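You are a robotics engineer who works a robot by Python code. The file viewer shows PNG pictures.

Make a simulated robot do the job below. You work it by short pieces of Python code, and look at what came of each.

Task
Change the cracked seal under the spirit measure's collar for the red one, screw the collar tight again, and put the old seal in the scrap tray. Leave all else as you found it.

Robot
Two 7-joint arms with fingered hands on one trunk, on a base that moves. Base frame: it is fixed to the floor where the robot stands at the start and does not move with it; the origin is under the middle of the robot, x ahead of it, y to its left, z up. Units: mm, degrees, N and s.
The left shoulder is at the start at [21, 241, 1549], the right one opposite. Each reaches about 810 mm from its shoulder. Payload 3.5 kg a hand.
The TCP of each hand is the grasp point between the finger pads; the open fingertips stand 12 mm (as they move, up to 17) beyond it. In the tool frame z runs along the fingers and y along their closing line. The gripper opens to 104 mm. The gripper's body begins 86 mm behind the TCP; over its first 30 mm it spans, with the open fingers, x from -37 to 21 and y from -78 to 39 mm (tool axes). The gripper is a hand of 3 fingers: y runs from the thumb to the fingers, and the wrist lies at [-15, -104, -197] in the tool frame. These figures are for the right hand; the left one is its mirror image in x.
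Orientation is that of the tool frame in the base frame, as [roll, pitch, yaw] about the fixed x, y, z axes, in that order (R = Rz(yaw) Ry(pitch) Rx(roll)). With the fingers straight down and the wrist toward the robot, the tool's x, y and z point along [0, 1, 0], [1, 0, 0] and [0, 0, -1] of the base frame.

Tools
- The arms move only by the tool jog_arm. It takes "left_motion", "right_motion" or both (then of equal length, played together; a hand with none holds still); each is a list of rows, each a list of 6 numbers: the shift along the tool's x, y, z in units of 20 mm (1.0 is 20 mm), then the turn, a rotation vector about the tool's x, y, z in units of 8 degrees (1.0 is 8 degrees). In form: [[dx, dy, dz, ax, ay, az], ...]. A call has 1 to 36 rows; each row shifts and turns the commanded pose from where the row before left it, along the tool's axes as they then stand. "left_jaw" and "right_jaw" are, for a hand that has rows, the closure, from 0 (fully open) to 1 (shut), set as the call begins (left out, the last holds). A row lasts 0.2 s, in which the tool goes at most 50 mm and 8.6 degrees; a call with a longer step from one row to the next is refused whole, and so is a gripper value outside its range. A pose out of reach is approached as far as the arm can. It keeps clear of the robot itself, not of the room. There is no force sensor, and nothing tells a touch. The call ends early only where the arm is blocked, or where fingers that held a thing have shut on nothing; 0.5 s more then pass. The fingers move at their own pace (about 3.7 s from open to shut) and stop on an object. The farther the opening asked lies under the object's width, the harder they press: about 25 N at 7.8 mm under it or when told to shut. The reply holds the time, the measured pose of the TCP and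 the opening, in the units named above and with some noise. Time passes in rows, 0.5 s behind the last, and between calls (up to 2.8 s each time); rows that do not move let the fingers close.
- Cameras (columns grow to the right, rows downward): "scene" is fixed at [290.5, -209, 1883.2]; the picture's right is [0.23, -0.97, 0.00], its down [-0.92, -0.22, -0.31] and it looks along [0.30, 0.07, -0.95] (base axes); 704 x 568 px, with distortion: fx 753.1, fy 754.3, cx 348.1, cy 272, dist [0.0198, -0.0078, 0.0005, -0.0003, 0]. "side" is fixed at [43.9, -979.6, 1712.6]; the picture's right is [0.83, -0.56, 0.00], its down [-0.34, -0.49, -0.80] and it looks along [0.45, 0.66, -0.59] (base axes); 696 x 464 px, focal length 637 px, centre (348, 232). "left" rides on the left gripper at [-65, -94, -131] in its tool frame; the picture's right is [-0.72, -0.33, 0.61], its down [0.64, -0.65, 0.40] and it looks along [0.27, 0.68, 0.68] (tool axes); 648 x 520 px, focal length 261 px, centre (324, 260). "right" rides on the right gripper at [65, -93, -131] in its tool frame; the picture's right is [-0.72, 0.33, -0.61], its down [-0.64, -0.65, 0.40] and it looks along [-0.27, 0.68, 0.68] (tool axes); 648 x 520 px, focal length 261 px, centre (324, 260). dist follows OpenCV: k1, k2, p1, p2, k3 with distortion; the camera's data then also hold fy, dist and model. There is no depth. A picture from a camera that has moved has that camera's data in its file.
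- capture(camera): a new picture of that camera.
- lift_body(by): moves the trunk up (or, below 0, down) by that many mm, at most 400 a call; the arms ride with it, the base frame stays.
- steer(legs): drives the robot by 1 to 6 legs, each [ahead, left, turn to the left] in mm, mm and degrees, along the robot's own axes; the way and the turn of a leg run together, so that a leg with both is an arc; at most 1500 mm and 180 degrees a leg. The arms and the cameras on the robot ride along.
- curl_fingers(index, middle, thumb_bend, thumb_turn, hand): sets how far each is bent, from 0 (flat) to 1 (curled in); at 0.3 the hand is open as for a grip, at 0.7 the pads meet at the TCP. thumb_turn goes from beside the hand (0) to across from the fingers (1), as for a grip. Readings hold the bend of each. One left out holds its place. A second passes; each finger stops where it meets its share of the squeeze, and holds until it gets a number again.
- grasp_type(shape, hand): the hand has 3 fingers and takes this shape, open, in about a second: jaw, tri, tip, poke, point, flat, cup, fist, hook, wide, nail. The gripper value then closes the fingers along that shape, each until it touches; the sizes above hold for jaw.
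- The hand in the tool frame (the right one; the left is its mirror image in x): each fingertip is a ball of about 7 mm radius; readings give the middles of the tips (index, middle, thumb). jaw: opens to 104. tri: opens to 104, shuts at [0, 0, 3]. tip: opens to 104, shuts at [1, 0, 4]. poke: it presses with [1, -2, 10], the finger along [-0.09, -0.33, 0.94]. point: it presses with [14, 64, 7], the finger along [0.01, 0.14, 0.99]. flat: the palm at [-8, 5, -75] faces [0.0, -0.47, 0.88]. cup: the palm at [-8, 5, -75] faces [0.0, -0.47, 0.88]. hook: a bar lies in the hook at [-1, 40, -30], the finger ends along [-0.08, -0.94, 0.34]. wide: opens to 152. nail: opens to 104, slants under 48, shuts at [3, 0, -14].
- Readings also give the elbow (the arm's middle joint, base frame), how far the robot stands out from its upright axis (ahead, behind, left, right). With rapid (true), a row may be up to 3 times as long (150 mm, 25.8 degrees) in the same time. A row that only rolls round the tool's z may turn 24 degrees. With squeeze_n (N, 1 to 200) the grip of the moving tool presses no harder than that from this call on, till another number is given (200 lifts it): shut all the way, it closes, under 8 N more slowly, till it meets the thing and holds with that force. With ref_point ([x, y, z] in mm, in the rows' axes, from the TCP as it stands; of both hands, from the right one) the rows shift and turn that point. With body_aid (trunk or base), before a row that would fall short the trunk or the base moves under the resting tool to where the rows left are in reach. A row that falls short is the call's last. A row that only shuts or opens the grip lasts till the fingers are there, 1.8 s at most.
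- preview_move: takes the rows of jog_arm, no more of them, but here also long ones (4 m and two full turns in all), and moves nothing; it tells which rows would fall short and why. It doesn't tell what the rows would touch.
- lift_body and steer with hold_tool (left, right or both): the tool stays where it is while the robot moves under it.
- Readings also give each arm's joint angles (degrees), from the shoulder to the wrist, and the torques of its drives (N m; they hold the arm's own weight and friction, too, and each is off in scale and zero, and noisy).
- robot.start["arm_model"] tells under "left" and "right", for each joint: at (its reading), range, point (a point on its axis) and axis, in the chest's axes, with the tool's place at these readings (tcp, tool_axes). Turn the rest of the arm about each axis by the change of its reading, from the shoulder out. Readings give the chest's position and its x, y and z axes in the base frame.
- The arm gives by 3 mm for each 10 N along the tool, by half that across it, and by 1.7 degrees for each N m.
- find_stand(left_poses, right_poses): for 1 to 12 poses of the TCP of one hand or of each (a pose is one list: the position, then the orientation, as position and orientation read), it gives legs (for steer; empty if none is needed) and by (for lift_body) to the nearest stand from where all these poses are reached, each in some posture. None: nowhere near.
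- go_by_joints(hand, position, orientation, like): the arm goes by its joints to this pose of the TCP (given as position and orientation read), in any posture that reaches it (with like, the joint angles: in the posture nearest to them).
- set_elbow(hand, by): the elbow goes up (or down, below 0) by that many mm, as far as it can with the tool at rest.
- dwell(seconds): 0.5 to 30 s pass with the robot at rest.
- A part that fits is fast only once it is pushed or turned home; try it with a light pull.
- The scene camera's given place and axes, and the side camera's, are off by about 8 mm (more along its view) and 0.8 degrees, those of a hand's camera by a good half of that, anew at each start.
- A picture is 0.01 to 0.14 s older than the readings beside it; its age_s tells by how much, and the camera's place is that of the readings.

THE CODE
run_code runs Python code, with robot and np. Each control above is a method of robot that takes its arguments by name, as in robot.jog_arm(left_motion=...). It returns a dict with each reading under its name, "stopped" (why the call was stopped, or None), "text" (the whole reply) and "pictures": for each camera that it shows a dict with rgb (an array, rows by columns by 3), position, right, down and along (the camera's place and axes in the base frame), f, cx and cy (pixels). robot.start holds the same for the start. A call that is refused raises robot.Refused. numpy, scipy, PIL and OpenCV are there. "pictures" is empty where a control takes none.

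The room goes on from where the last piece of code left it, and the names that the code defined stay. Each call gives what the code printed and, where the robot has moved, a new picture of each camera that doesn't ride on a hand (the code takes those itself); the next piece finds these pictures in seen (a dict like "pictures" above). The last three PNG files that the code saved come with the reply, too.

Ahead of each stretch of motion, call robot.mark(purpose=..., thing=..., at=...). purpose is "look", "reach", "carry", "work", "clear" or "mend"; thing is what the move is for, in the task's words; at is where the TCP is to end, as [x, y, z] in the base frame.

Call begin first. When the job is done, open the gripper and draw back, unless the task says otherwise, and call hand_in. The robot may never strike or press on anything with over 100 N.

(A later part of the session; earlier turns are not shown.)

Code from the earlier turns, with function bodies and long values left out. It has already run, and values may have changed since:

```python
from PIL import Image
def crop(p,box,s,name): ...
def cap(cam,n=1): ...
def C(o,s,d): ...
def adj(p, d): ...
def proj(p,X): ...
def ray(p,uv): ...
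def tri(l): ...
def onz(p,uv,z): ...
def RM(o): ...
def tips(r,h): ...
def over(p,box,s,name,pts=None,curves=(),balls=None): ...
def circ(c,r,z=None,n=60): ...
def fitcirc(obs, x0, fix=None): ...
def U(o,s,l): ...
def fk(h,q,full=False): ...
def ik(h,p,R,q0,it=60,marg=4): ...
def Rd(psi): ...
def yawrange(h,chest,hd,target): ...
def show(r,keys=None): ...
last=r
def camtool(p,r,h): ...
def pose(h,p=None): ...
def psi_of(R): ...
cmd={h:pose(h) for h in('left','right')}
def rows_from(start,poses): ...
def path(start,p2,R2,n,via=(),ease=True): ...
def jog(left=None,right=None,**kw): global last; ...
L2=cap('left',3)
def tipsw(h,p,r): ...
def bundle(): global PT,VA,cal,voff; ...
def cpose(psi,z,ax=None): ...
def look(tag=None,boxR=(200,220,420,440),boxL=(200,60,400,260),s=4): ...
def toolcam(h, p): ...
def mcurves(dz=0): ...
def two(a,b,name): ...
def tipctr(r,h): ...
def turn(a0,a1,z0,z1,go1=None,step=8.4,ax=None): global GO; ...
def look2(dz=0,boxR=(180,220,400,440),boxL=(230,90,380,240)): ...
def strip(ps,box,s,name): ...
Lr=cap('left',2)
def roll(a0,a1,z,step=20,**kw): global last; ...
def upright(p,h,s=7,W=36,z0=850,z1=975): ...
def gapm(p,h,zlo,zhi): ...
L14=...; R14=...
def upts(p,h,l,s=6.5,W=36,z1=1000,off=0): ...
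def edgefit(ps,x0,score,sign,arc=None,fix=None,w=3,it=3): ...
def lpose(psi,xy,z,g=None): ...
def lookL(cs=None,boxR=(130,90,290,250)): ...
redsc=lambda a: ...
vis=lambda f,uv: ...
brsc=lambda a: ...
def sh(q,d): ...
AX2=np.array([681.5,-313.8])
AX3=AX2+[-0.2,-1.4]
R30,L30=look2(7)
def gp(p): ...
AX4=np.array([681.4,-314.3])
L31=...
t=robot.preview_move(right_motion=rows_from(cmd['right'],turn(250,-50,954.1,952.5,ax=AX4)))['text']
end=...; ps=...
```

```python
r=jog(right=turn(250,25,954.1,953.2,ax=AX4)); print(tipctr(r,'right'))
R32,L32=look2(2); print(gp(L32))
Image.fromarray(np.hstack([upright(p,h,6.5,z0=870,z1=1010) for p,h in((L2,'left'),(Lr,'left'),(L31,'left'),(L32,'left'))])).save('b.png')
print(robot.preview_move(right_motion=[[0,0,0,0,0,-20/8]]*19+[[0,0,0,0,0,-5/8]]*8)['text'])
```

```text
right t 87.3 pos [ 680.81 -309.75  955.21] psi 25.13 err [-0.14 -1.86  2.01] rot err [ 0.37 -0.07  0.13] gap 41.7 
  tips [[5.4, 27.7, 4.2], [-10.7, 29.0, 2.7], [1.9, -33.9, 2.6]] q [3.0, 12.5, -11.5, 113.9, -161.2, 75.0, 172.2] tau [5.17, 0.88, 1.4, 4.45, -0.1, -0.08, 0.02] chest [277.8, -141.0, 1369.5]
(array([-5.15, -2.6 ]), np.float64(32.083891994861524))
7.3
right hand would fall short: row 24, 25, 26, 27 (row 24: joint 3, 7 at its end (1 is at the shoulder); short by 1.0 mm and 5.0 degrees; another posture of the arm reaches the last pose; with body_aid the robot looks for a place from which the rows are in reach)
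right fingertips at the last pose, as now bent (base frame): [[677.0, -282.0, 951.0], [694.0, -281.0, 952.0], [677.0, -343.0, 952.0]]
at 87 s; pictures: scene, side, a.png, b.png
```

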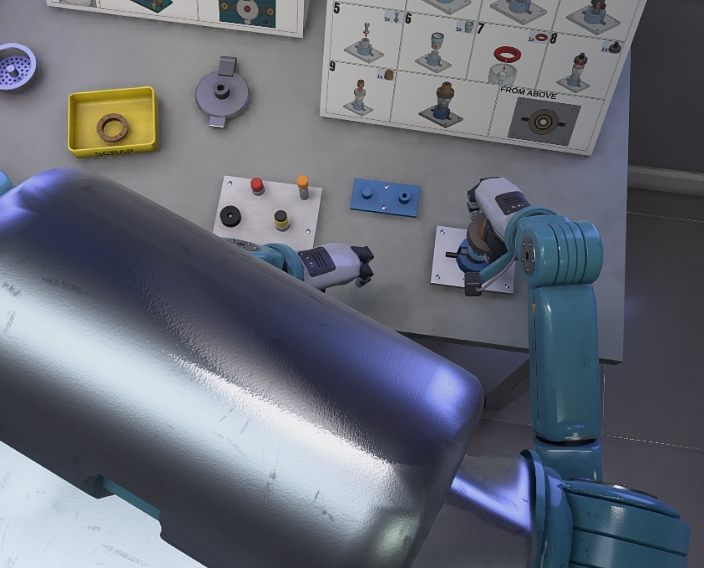

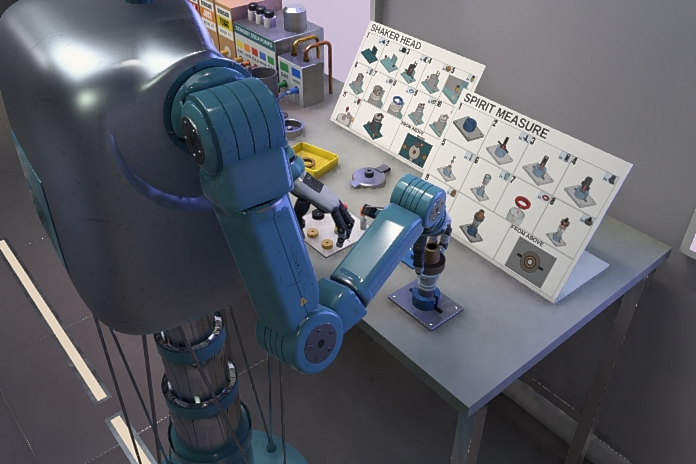

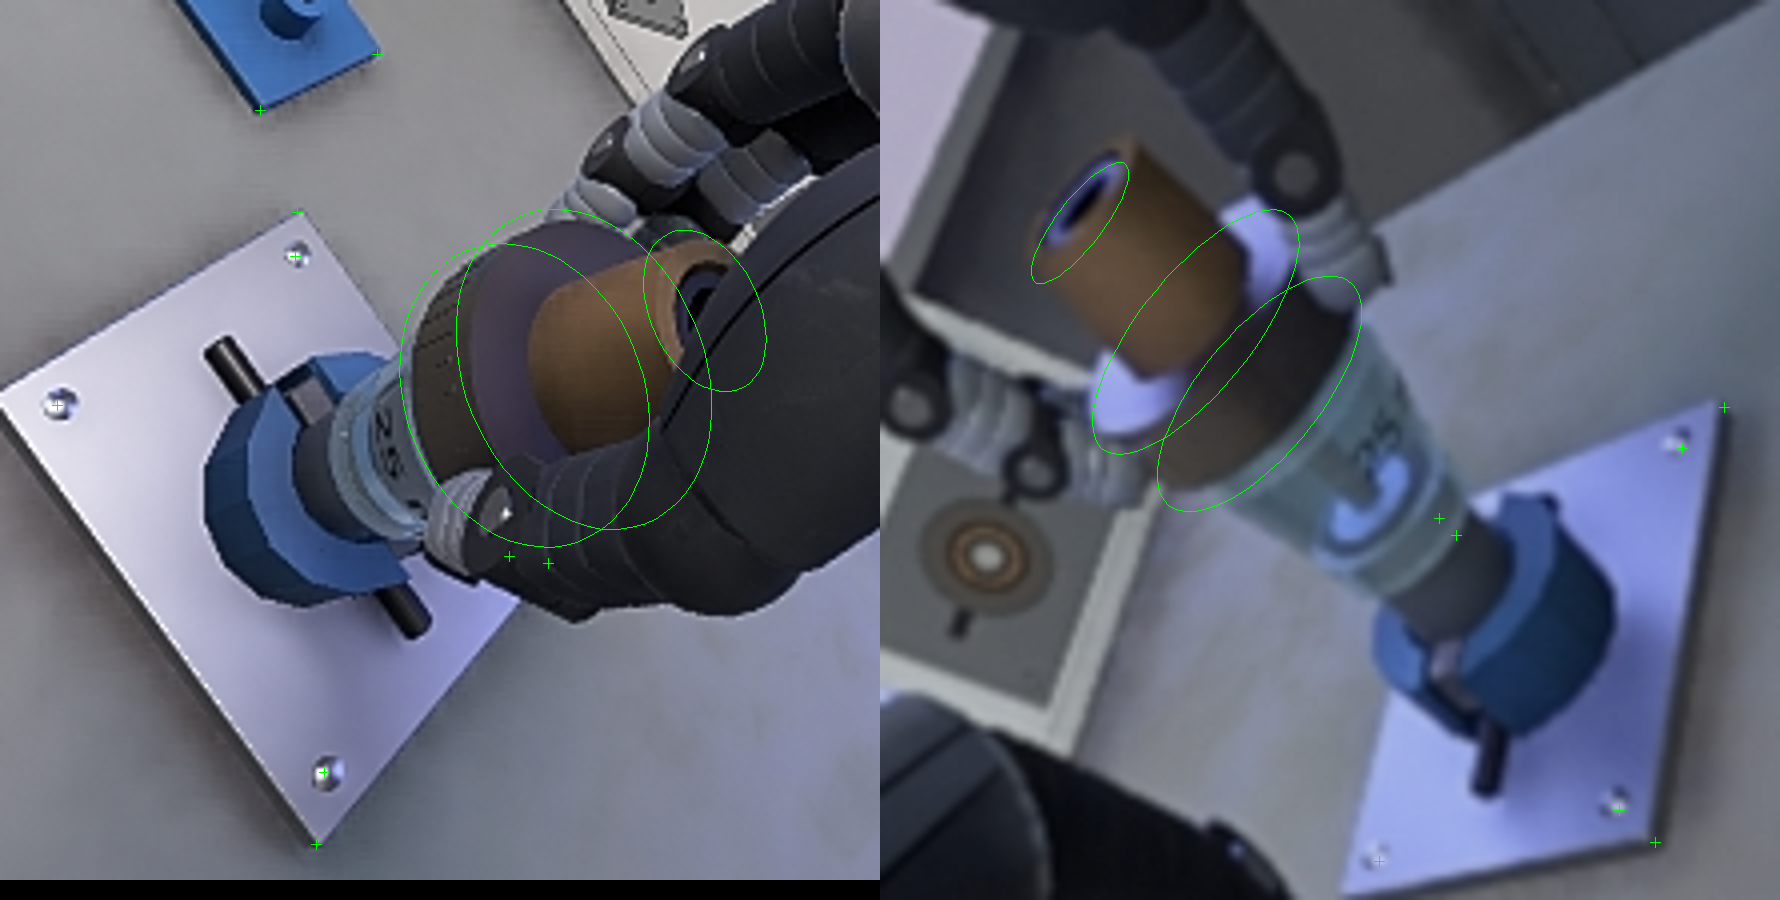

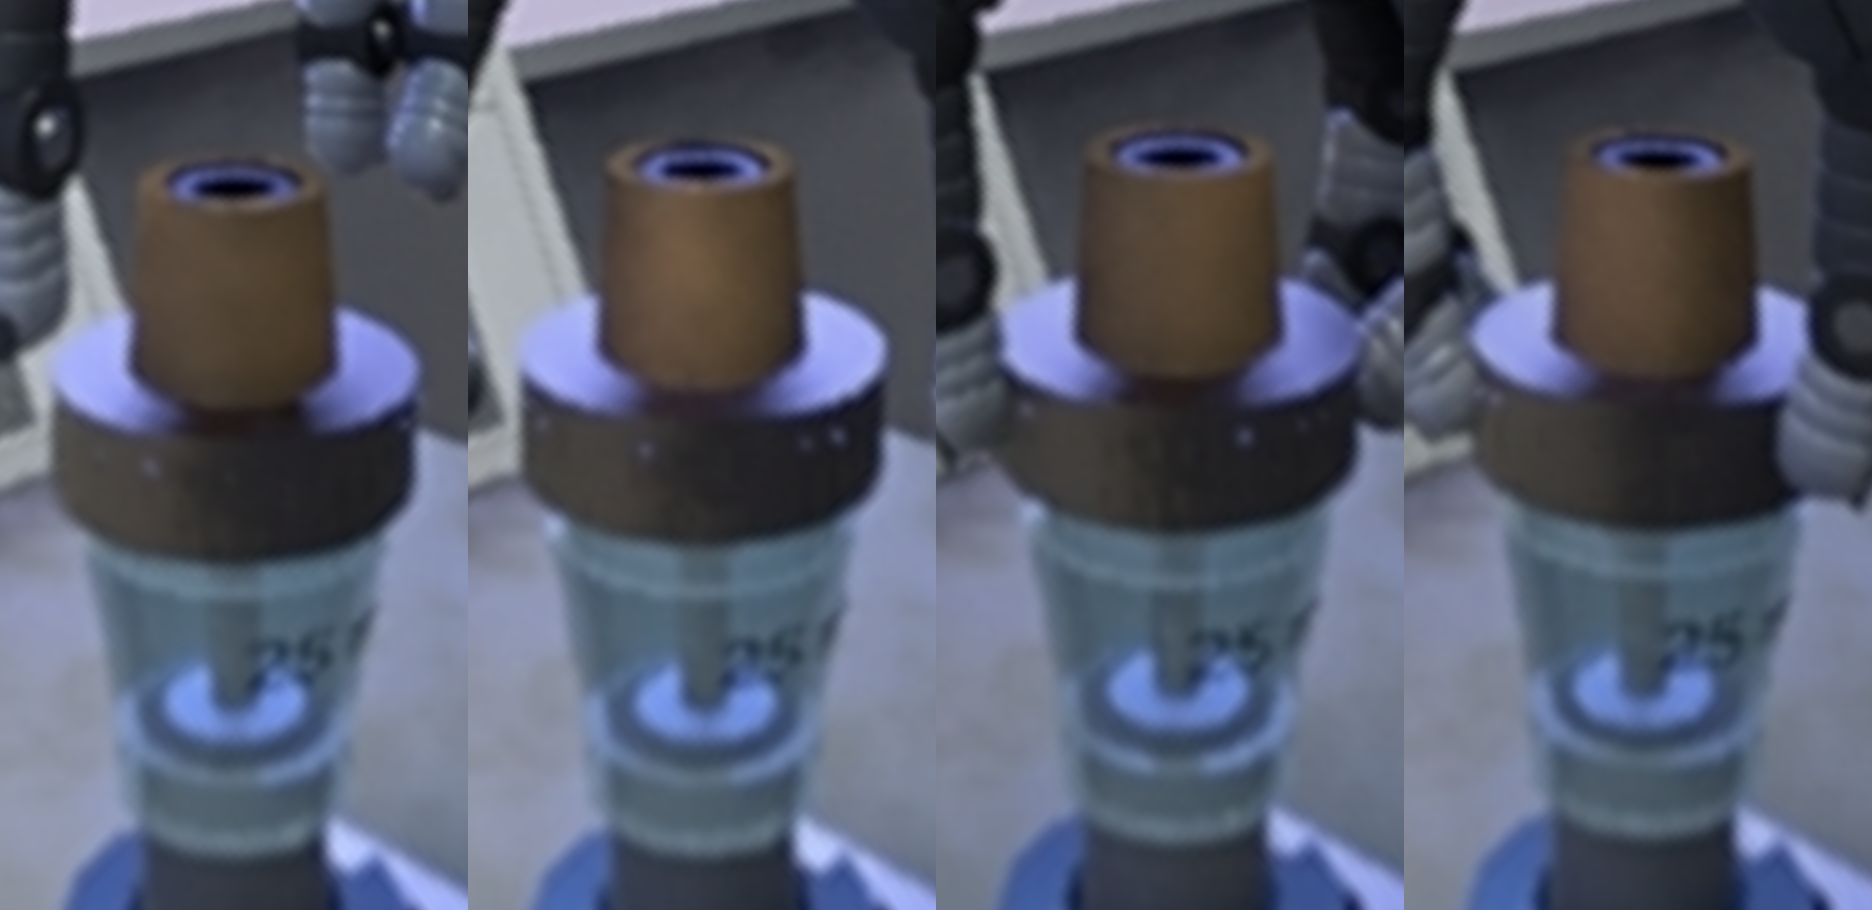

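```python
AX=AX4.copy()
robot.mark(purpose='work',thing="regrip the spirit measure's collar for the next stroke",at=cpose(418,953)[0].tolist())
GO=np.array([-3.8,-1.6,0])
jog(right=[cmd['right']],right_jaw=0.33)
La_=cap('left',3); print(gp(La_))
if last['right_finger_gap']>64:
    # one small centring row, then the roll back, in one call
    rows=rows_from(cmd['right'],[cpose(31,952.7)])
    w=np.ones(20); w[0]=.7; w[-1]=.4; w[-2]=.8; w/=w.sum()
    # with ref_point the rows move that point: convert the first row
    p0,R0_=cmd['right']; p1,R1_=cpose(31,952.7)
    rows=rows_from((p0+R0_@GO,R0_),[(p1+R1_@GO,R1_)])+[[0,0,0,0,0,float(-(418-31)*k/8)] for k in w]
    t=robot.preview_move(right_motion=rows)['text']; print(t)
    if t.startswith('every'):
        r=robot.jog_arm(right_motion=rows,ref_point=GO.tolist()); last=r; print(r['stopped'],r['time_s'],r['right_joint angles'])
        cmd['right']=cpose(418,952.7); P_,R_=pose('right'); print(P_-cmd['right'][0],psi_of(R_))
R33,L33=look2(2); print(gp(L33))
```

```text
right t 88.5 pos [ 681.05 -309.09  955.01] psi 25.34 err [ 0.11 -1.2   1.81] rot err [ 0.3  -0.05  0.34] gap 70.3 
  tips [[6.3, 42.4, 3.4], [-10.7, 40.5, 4.0], [-0.4, -43.4, 2.8]] q [3.1, 12.5, -11.7, 113.8, -161.3, 75.1, 172.2] tau [6.07, 0.56, 1.56, 4.89, 0.16, -0.58, 0.01] chest [277.6, -140.9, 1369.4]
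7.2
every row is in reach
right fingertips at the last pose, as now bent (base frame): [[698.0, -272.0, 950.0], [712.0, -282.0, 950.0], [658.0, -348.0, 951.0]]
None 93.2 [92.4, 44.2, -135.8, 104.4, -129.9, 10.3, -148.4]
[-1.05 -1.8   1.01] 58.33735343306889
7.2
at 93 s; pictures: scene, side, a.png
```

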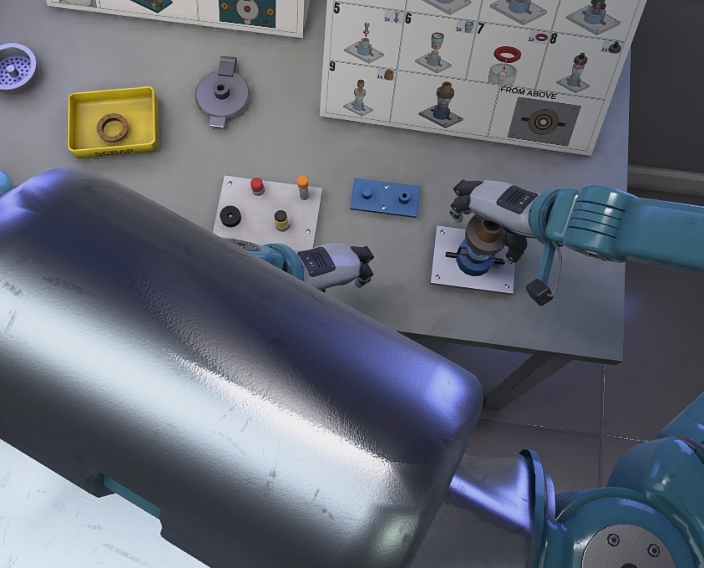

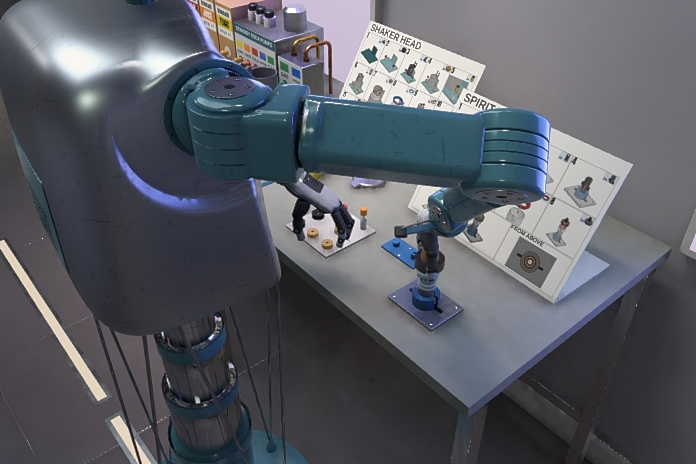

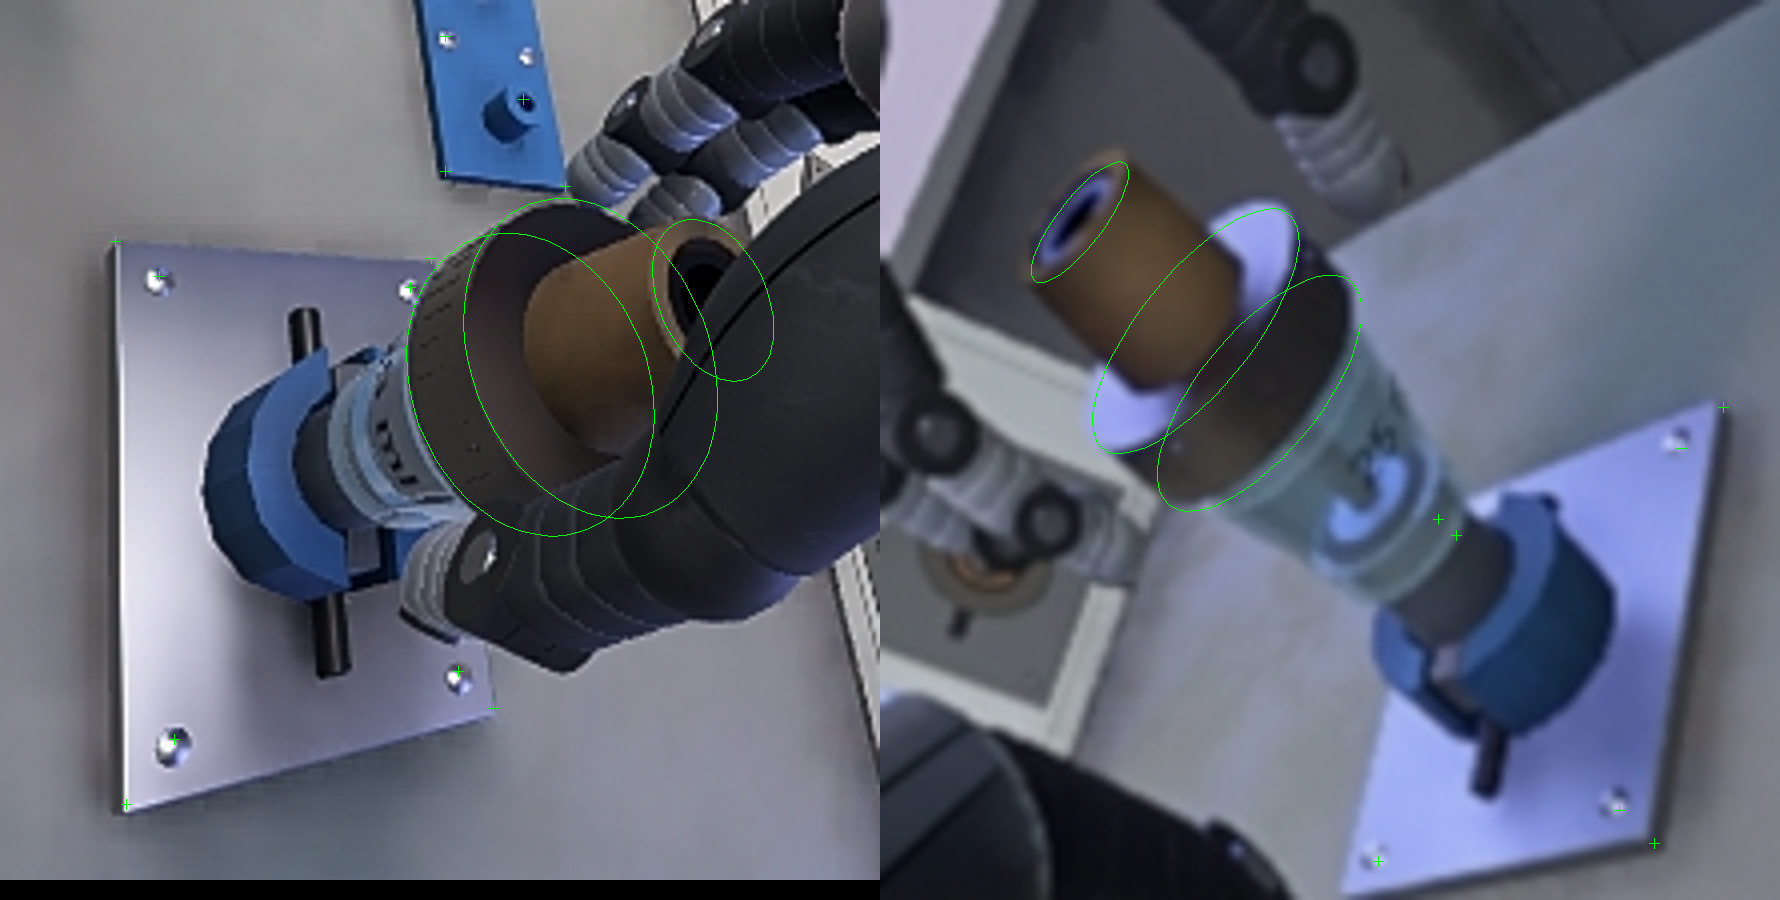

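```python
robot.mark(purpose='work',thing="screw the spirit measure's collar tight",at=cpose(70,950.5)[0].tolist())
r=jog(right=[cmd['right']],right_jaw=1.0); print(tipctr(r,'right'))
R34=cap('right',3)
ps=turn(418,140,952.4,950.6)
t=robot.preview_move(right_motion=rows_from(cmd['right'],ps))['text']; print(t)
if t.startswith('every'):
    r=jog(right=ps); print(tipctr(r,'right'))
    R35,L35=look2(0.5); print(gp(L35))
    strip([R34,R35],(260,250,390,380),7,'b.png')
```

```text
right t 95.0 pos [ 677.86 -311.47  952.78] psi 58.23 err [-1.17 -0.54  0.08] rot err [-0.03 -0.05  0.23] gap 44.1 
  tips [[6.3, 29.4, 3.6], [-10.7, 31.4, 3.6], [0.1, -32.9, 3.1]] q [92.3, 44.2, -135.8, 104.3, -129.9, 10.5, -148.2] tau [10.88, -0.34, 5.02, 0.38, 0.02, -0.52, -0.01] chest [278.4, -142.5, 1368.1]
(array([-5.88, -0.85]), np.float64(32.60557838802673))
every row is in reach
right fingertips at the last pose, as now bent (base frame): [[651.0, -303.0, 947.0], [660.0, -289.0, 947.0], [702.0, -338.0, 948.0]]
right t 102.2 pos [ 677.13 -316.5   951.4 ] psi 139.89 err [-0.6  -0.32  0.8 ] rot err [-0.08 -0.08 -0.11] gap 42.5 
  tips [[5.3, 27.7, 3.4], [-11.7, 29.8, 3.9], [-0.1, -33.9, 3.8]] q [62.2, 30.7, -81.4, 66.2, -75.0, 84.6, 69.9] tau [10.02, 1.02, 4.18, 1.48, 0.43, -0.04, -0.01] chest [278.3, -141.4, 1370.3]
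(array([-7.03, -2.26]), np.float64(32.394166817092675))
6.2
at 102 s; pictures: scene, side, a.png, b.png
```

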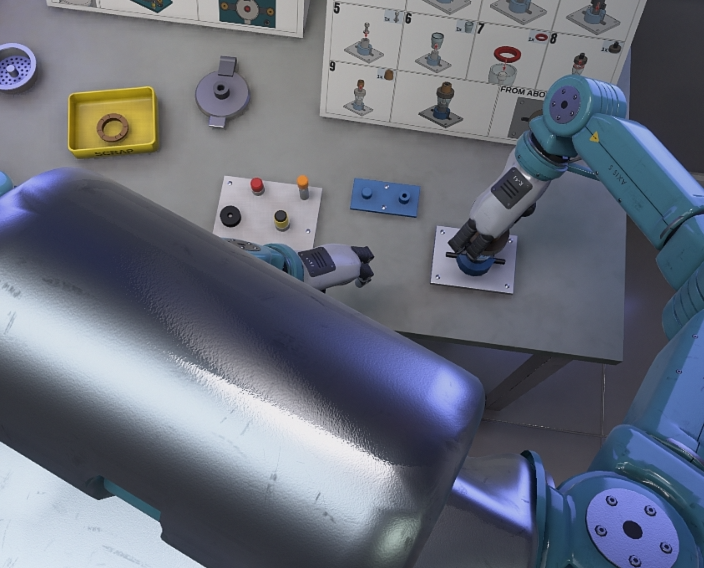

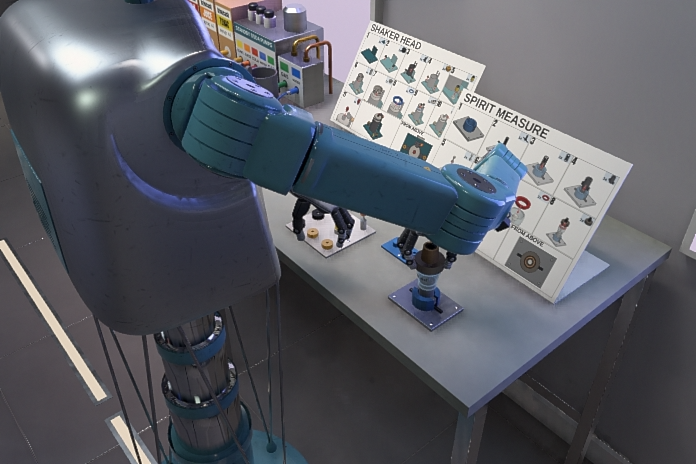

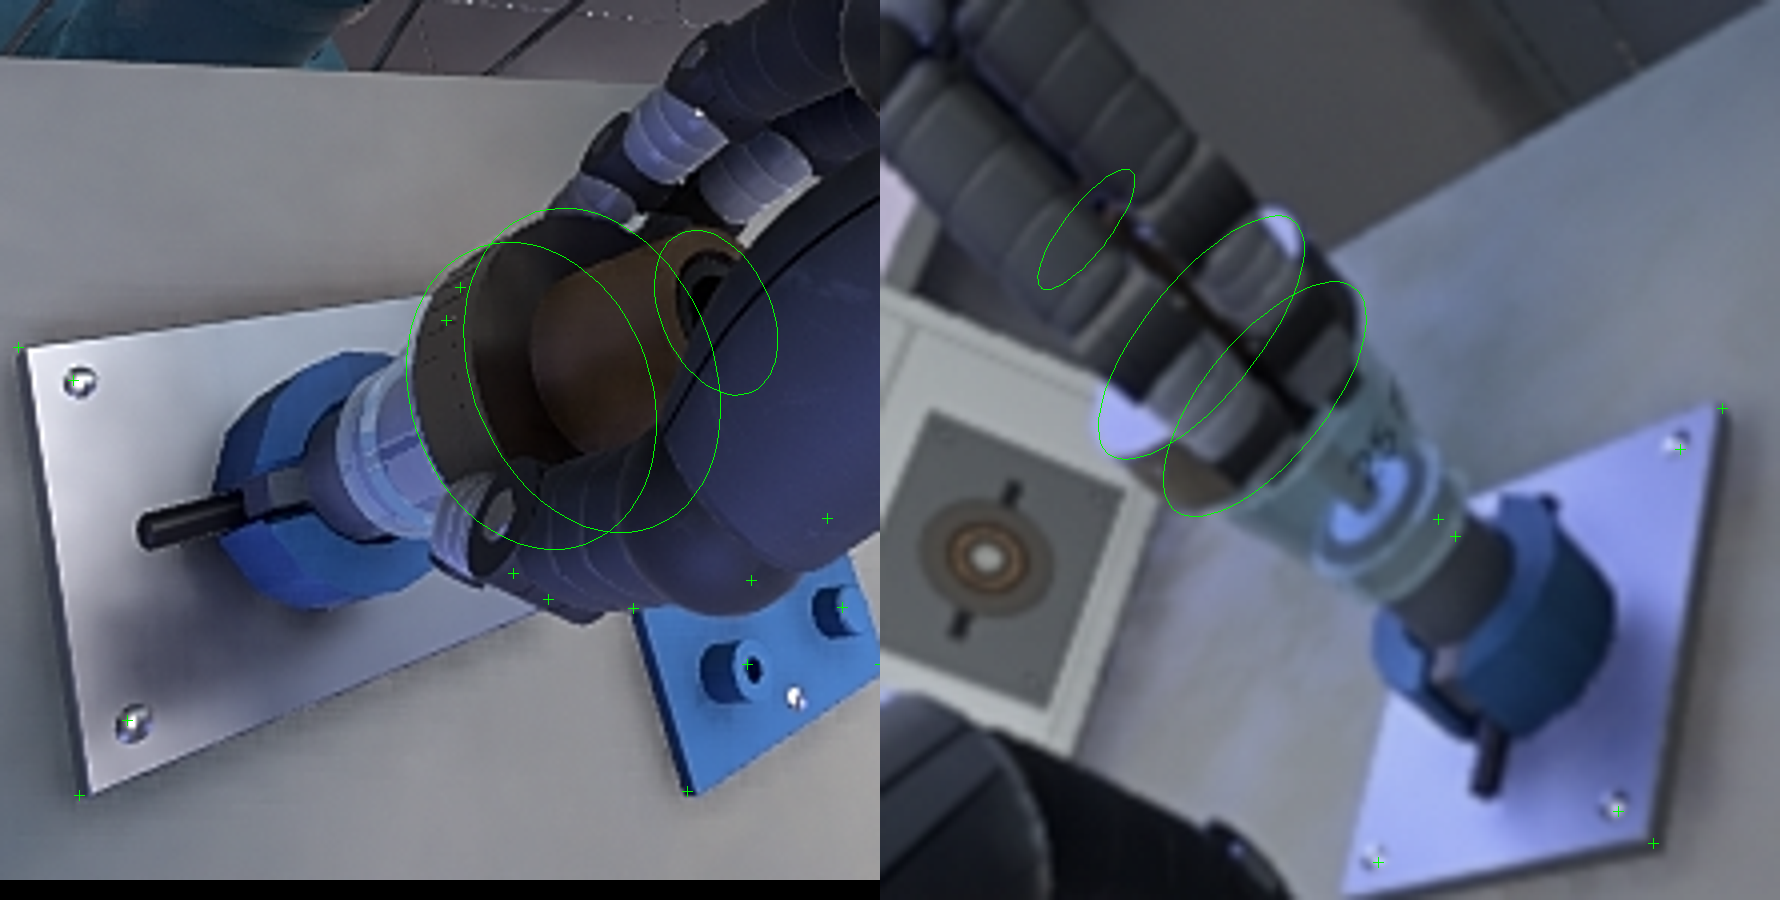

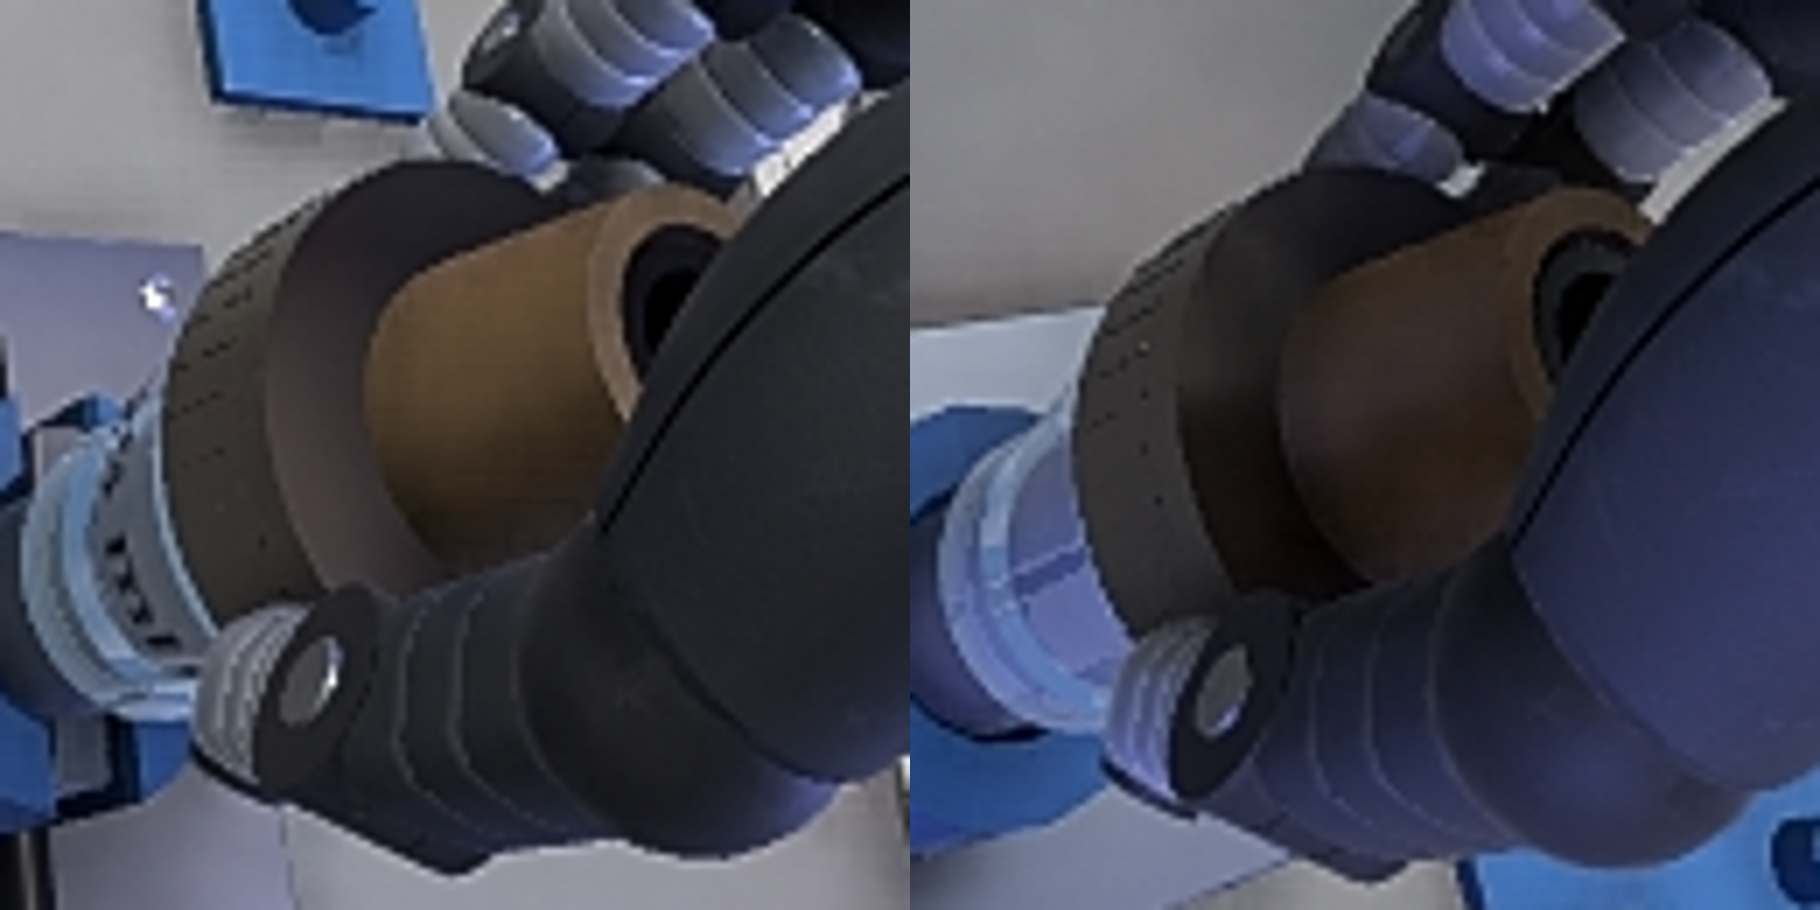

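```python
cur=140; shots=[]
for e in(105,85,70):
    ps=turn(cur,e,cmd['right'][0][2],950.3,[-5,-1.8,0],step=7)
    t=robot.preview_move(right_motion=rows_from(cmd['right'],ps))['text']
    if not t.startswith('every'): print(t); break
    r=jog(right=ps); cur=e; shots.append((cap('right',3),cap('left',3))); print(tipctr(r,'right'),gp(shots[-1][1]))
    if r['stopped'] or abs(r['right_joint torques'][6])>0.22: break
R36,L36=look2(0)
strip([s[0] for s in shots],(260,250,360,380),6.5,'b.png')
```

```text
right t 103.5 pos [ 675.66 -314.78  950.99] psi 104.96 err [-0.45 -0.92  0.69] rot err [-0.21  0.32 -0.04] gap 42.5 
  tips [[5.3, 27.7, 3.4], [-11.7, 29.8, 3.9], [-0.1, -33.9, 3.8]] q [56.5, 42.5, -77.9, 82.3, -76.4, 62.7, 101.3] tau [9.4, 3.08, 4.64, 1.7, 0.29, 0.04, 0.06] chest [278.5, -141.3, 1370.2]
(array([-7.03, -2.26]), np.float64(32.394166817092675)) 5.3
right t 104.6 pos [ 675.04 -313.56  950.55] psi 85.23 err [-1.53 -1.49  0.25] rot err [0.2  0.13 0.23] gap 42.4 
  tips [[5.3, 27.7, 3.4], [-11.2, 28.8, 4.2], [-1.9, -32.7, 3.0]] q [55.0, 48.6, -79.9, 92.2, -83.5, 47.6, 123.8] tau [9.19, 3.07, 4.8, 1.13, 0.32, -0.26, 0.12] chest [278.9, -141.5, 1369.8]
(array([-4.95, -1.71]), np.float64(31.141817481170488)) 5.3
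right t 105.7 pos [ 676.15 -311.21  950.89] psi 70.71 err [-1.16 -0.31  0.59] rot err [ 0.26 -0.11  0.71] gap 42.1 
  tips [[6.9, 27.1, 4.5], [-11.2, 28.8, 4.2], [-1.9, -32.7, 3.0]] q [54.0, 51.7, -81.6, 99.0, -97.0, 38.9, 147.5] tau [8.5, 4.23, 5.04, 1.51, 0.23, -0.4, 0.23] chest [279.0, -141.4, 1369.8]
(array([-4.94, -1.71]), np.float64(31.142442049394962)) 5.2
at 106 s; pictures: scene, side, a.png, b.png
```

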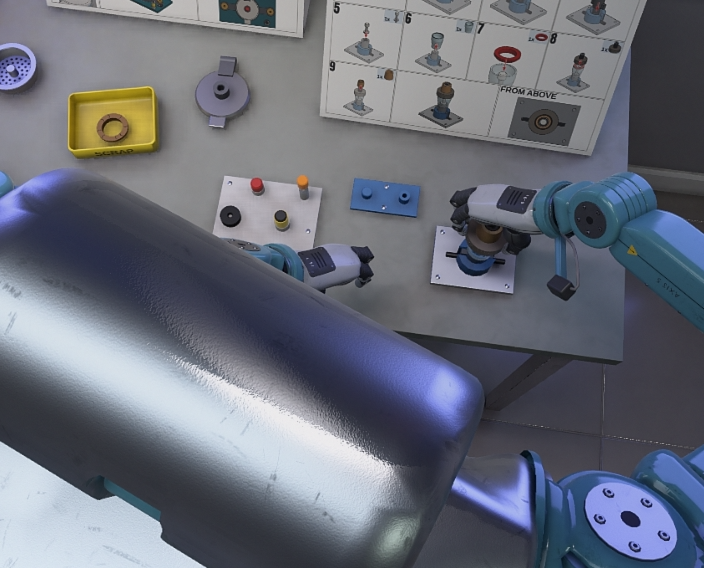

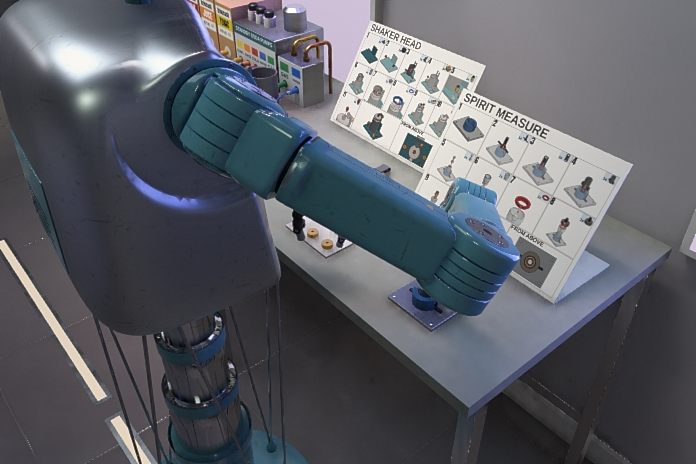

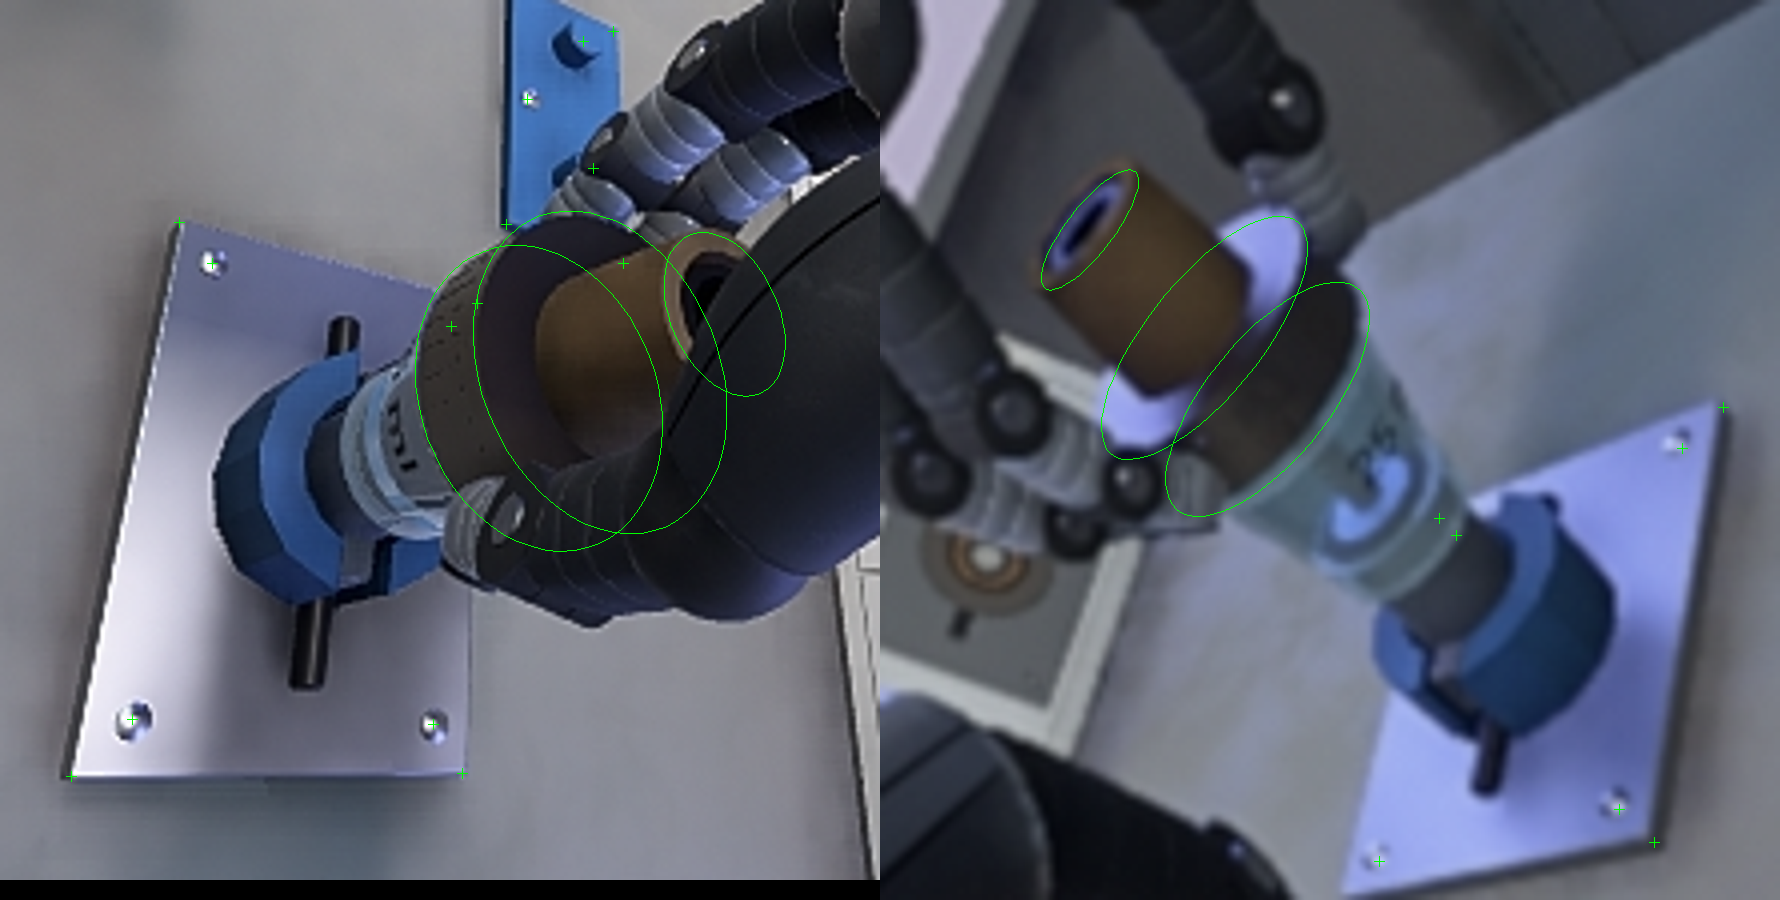

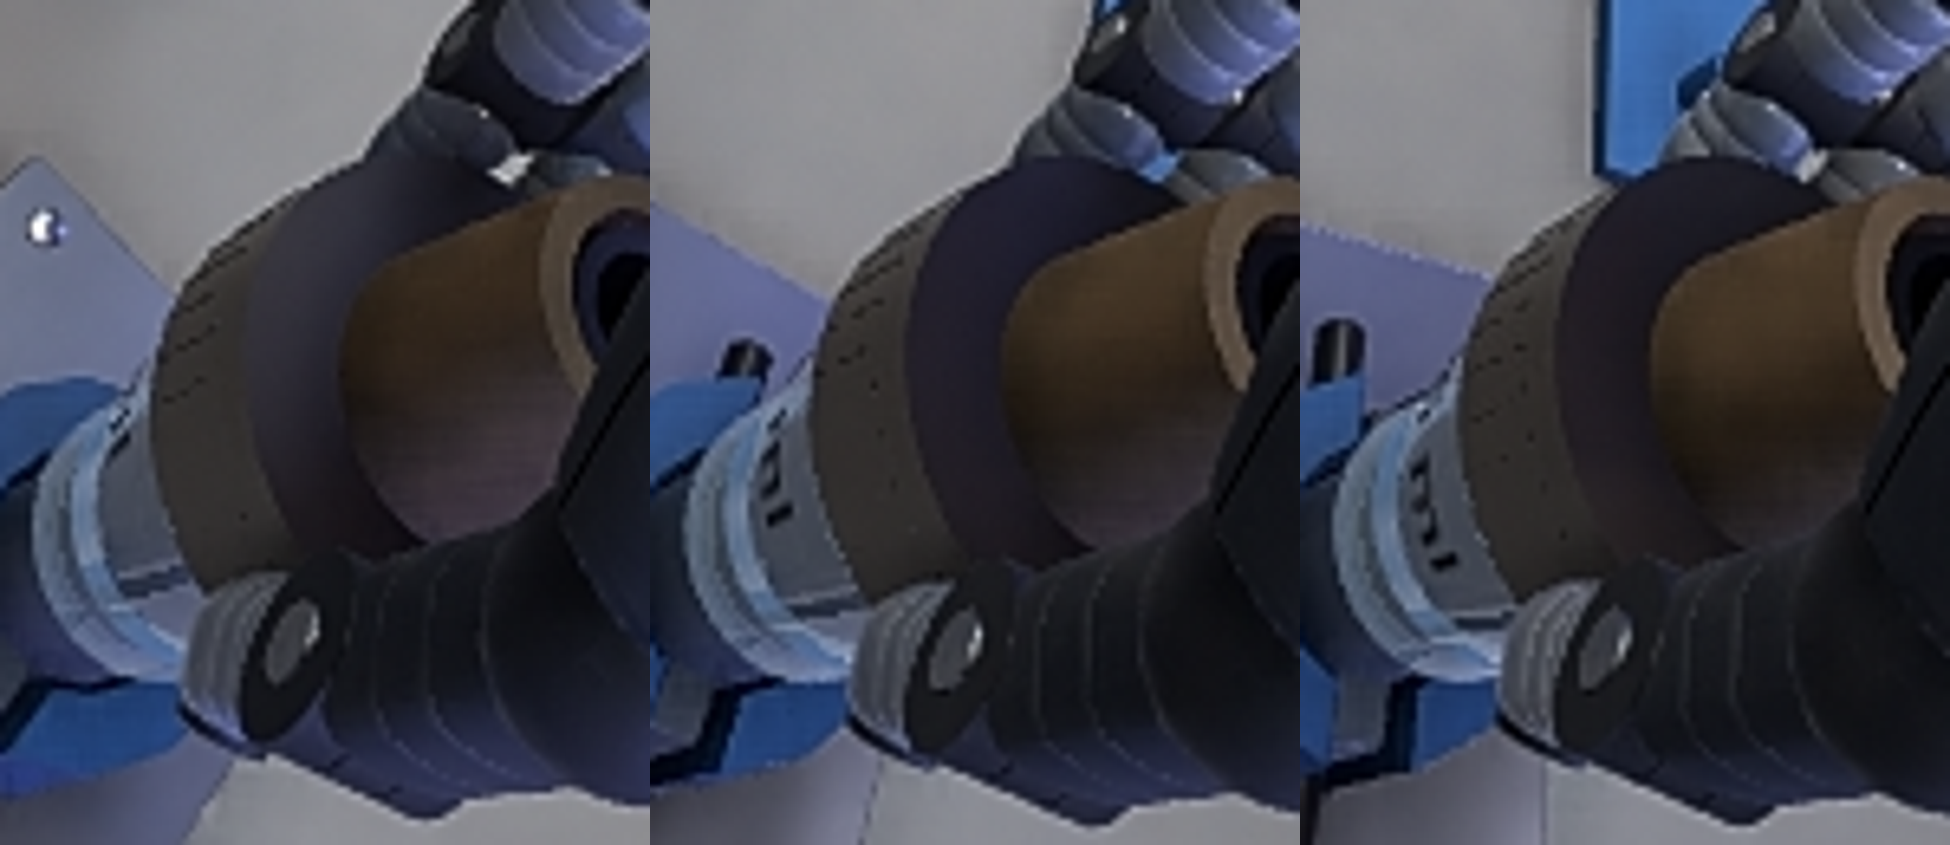

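```python
for e in(62,54):
    ps=turn(cur,e,950.3,950.3,step=4)
    t=robot.preview_move(right_motion=rows_from(cmd['right'],ps))['text']
    if not t.startswith('every'): print(t); break
    r=jog(right=ps); cur=e; shots.append((cap('right',3),cap('left',3))); print(tipctr(r,'right'),gp(shots[-1][1]))
    if r['stopped'] or abs(r['right_joint torques'][6])>0.5 or r['right_fingertips'][2][0]<-7: break
R37,L37=look2(0)
strip([s[0] for s in shots[-3:]],(260,250,360,380),6.5,'b.png')
```

```text
right t 106.5 pos [ 676.4  -309.87  950.22] psi 63.17 err [-1.43  0.5  -0.08] rot err [ 0.4  -0.02  1.17] gap 41.0 
  tips [[7.1, 25.3, 3.8], [-11.2, 28.8, 4.2], [-3.2, -33.5, 3.1]] q [52.7, 52.6, -81.3, 102.1, -107.2, 36.9, 162.4] tau [8.35, 5.07, 5.66, 0.82, -0.09, -0.48, 0.39] chest [278.8, -141.3, 1369.8]
(array([-7.68, -2.41]), np.float64(31.409575998400868)) 5.3
right t 107.3 pos [ 677.66 -304.37  952.59] psi 54.70 err [-0.75  5.54  2.29] rot err [0.73 0.11 0.7 ] gap 24.2 
  tips [[5.7, 8.9, 0.3], [-11.2, 20.8, 3.1], [9.6, -0.5, -4.6]] q [34.4, 49.0, -58.2, 105.6, -121.4, 47.1, 171.3] tau [7.76, 11.81, 6.44, -1.39, -1.68, 1.11, -0.31] chest [277.3, -139.3, 1369.2]
(array([-17.64,  -6.29]), np.float64(27.845245111870696)) 5.8
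at 107 s; pictures: scene, side, a.png, b.png
```

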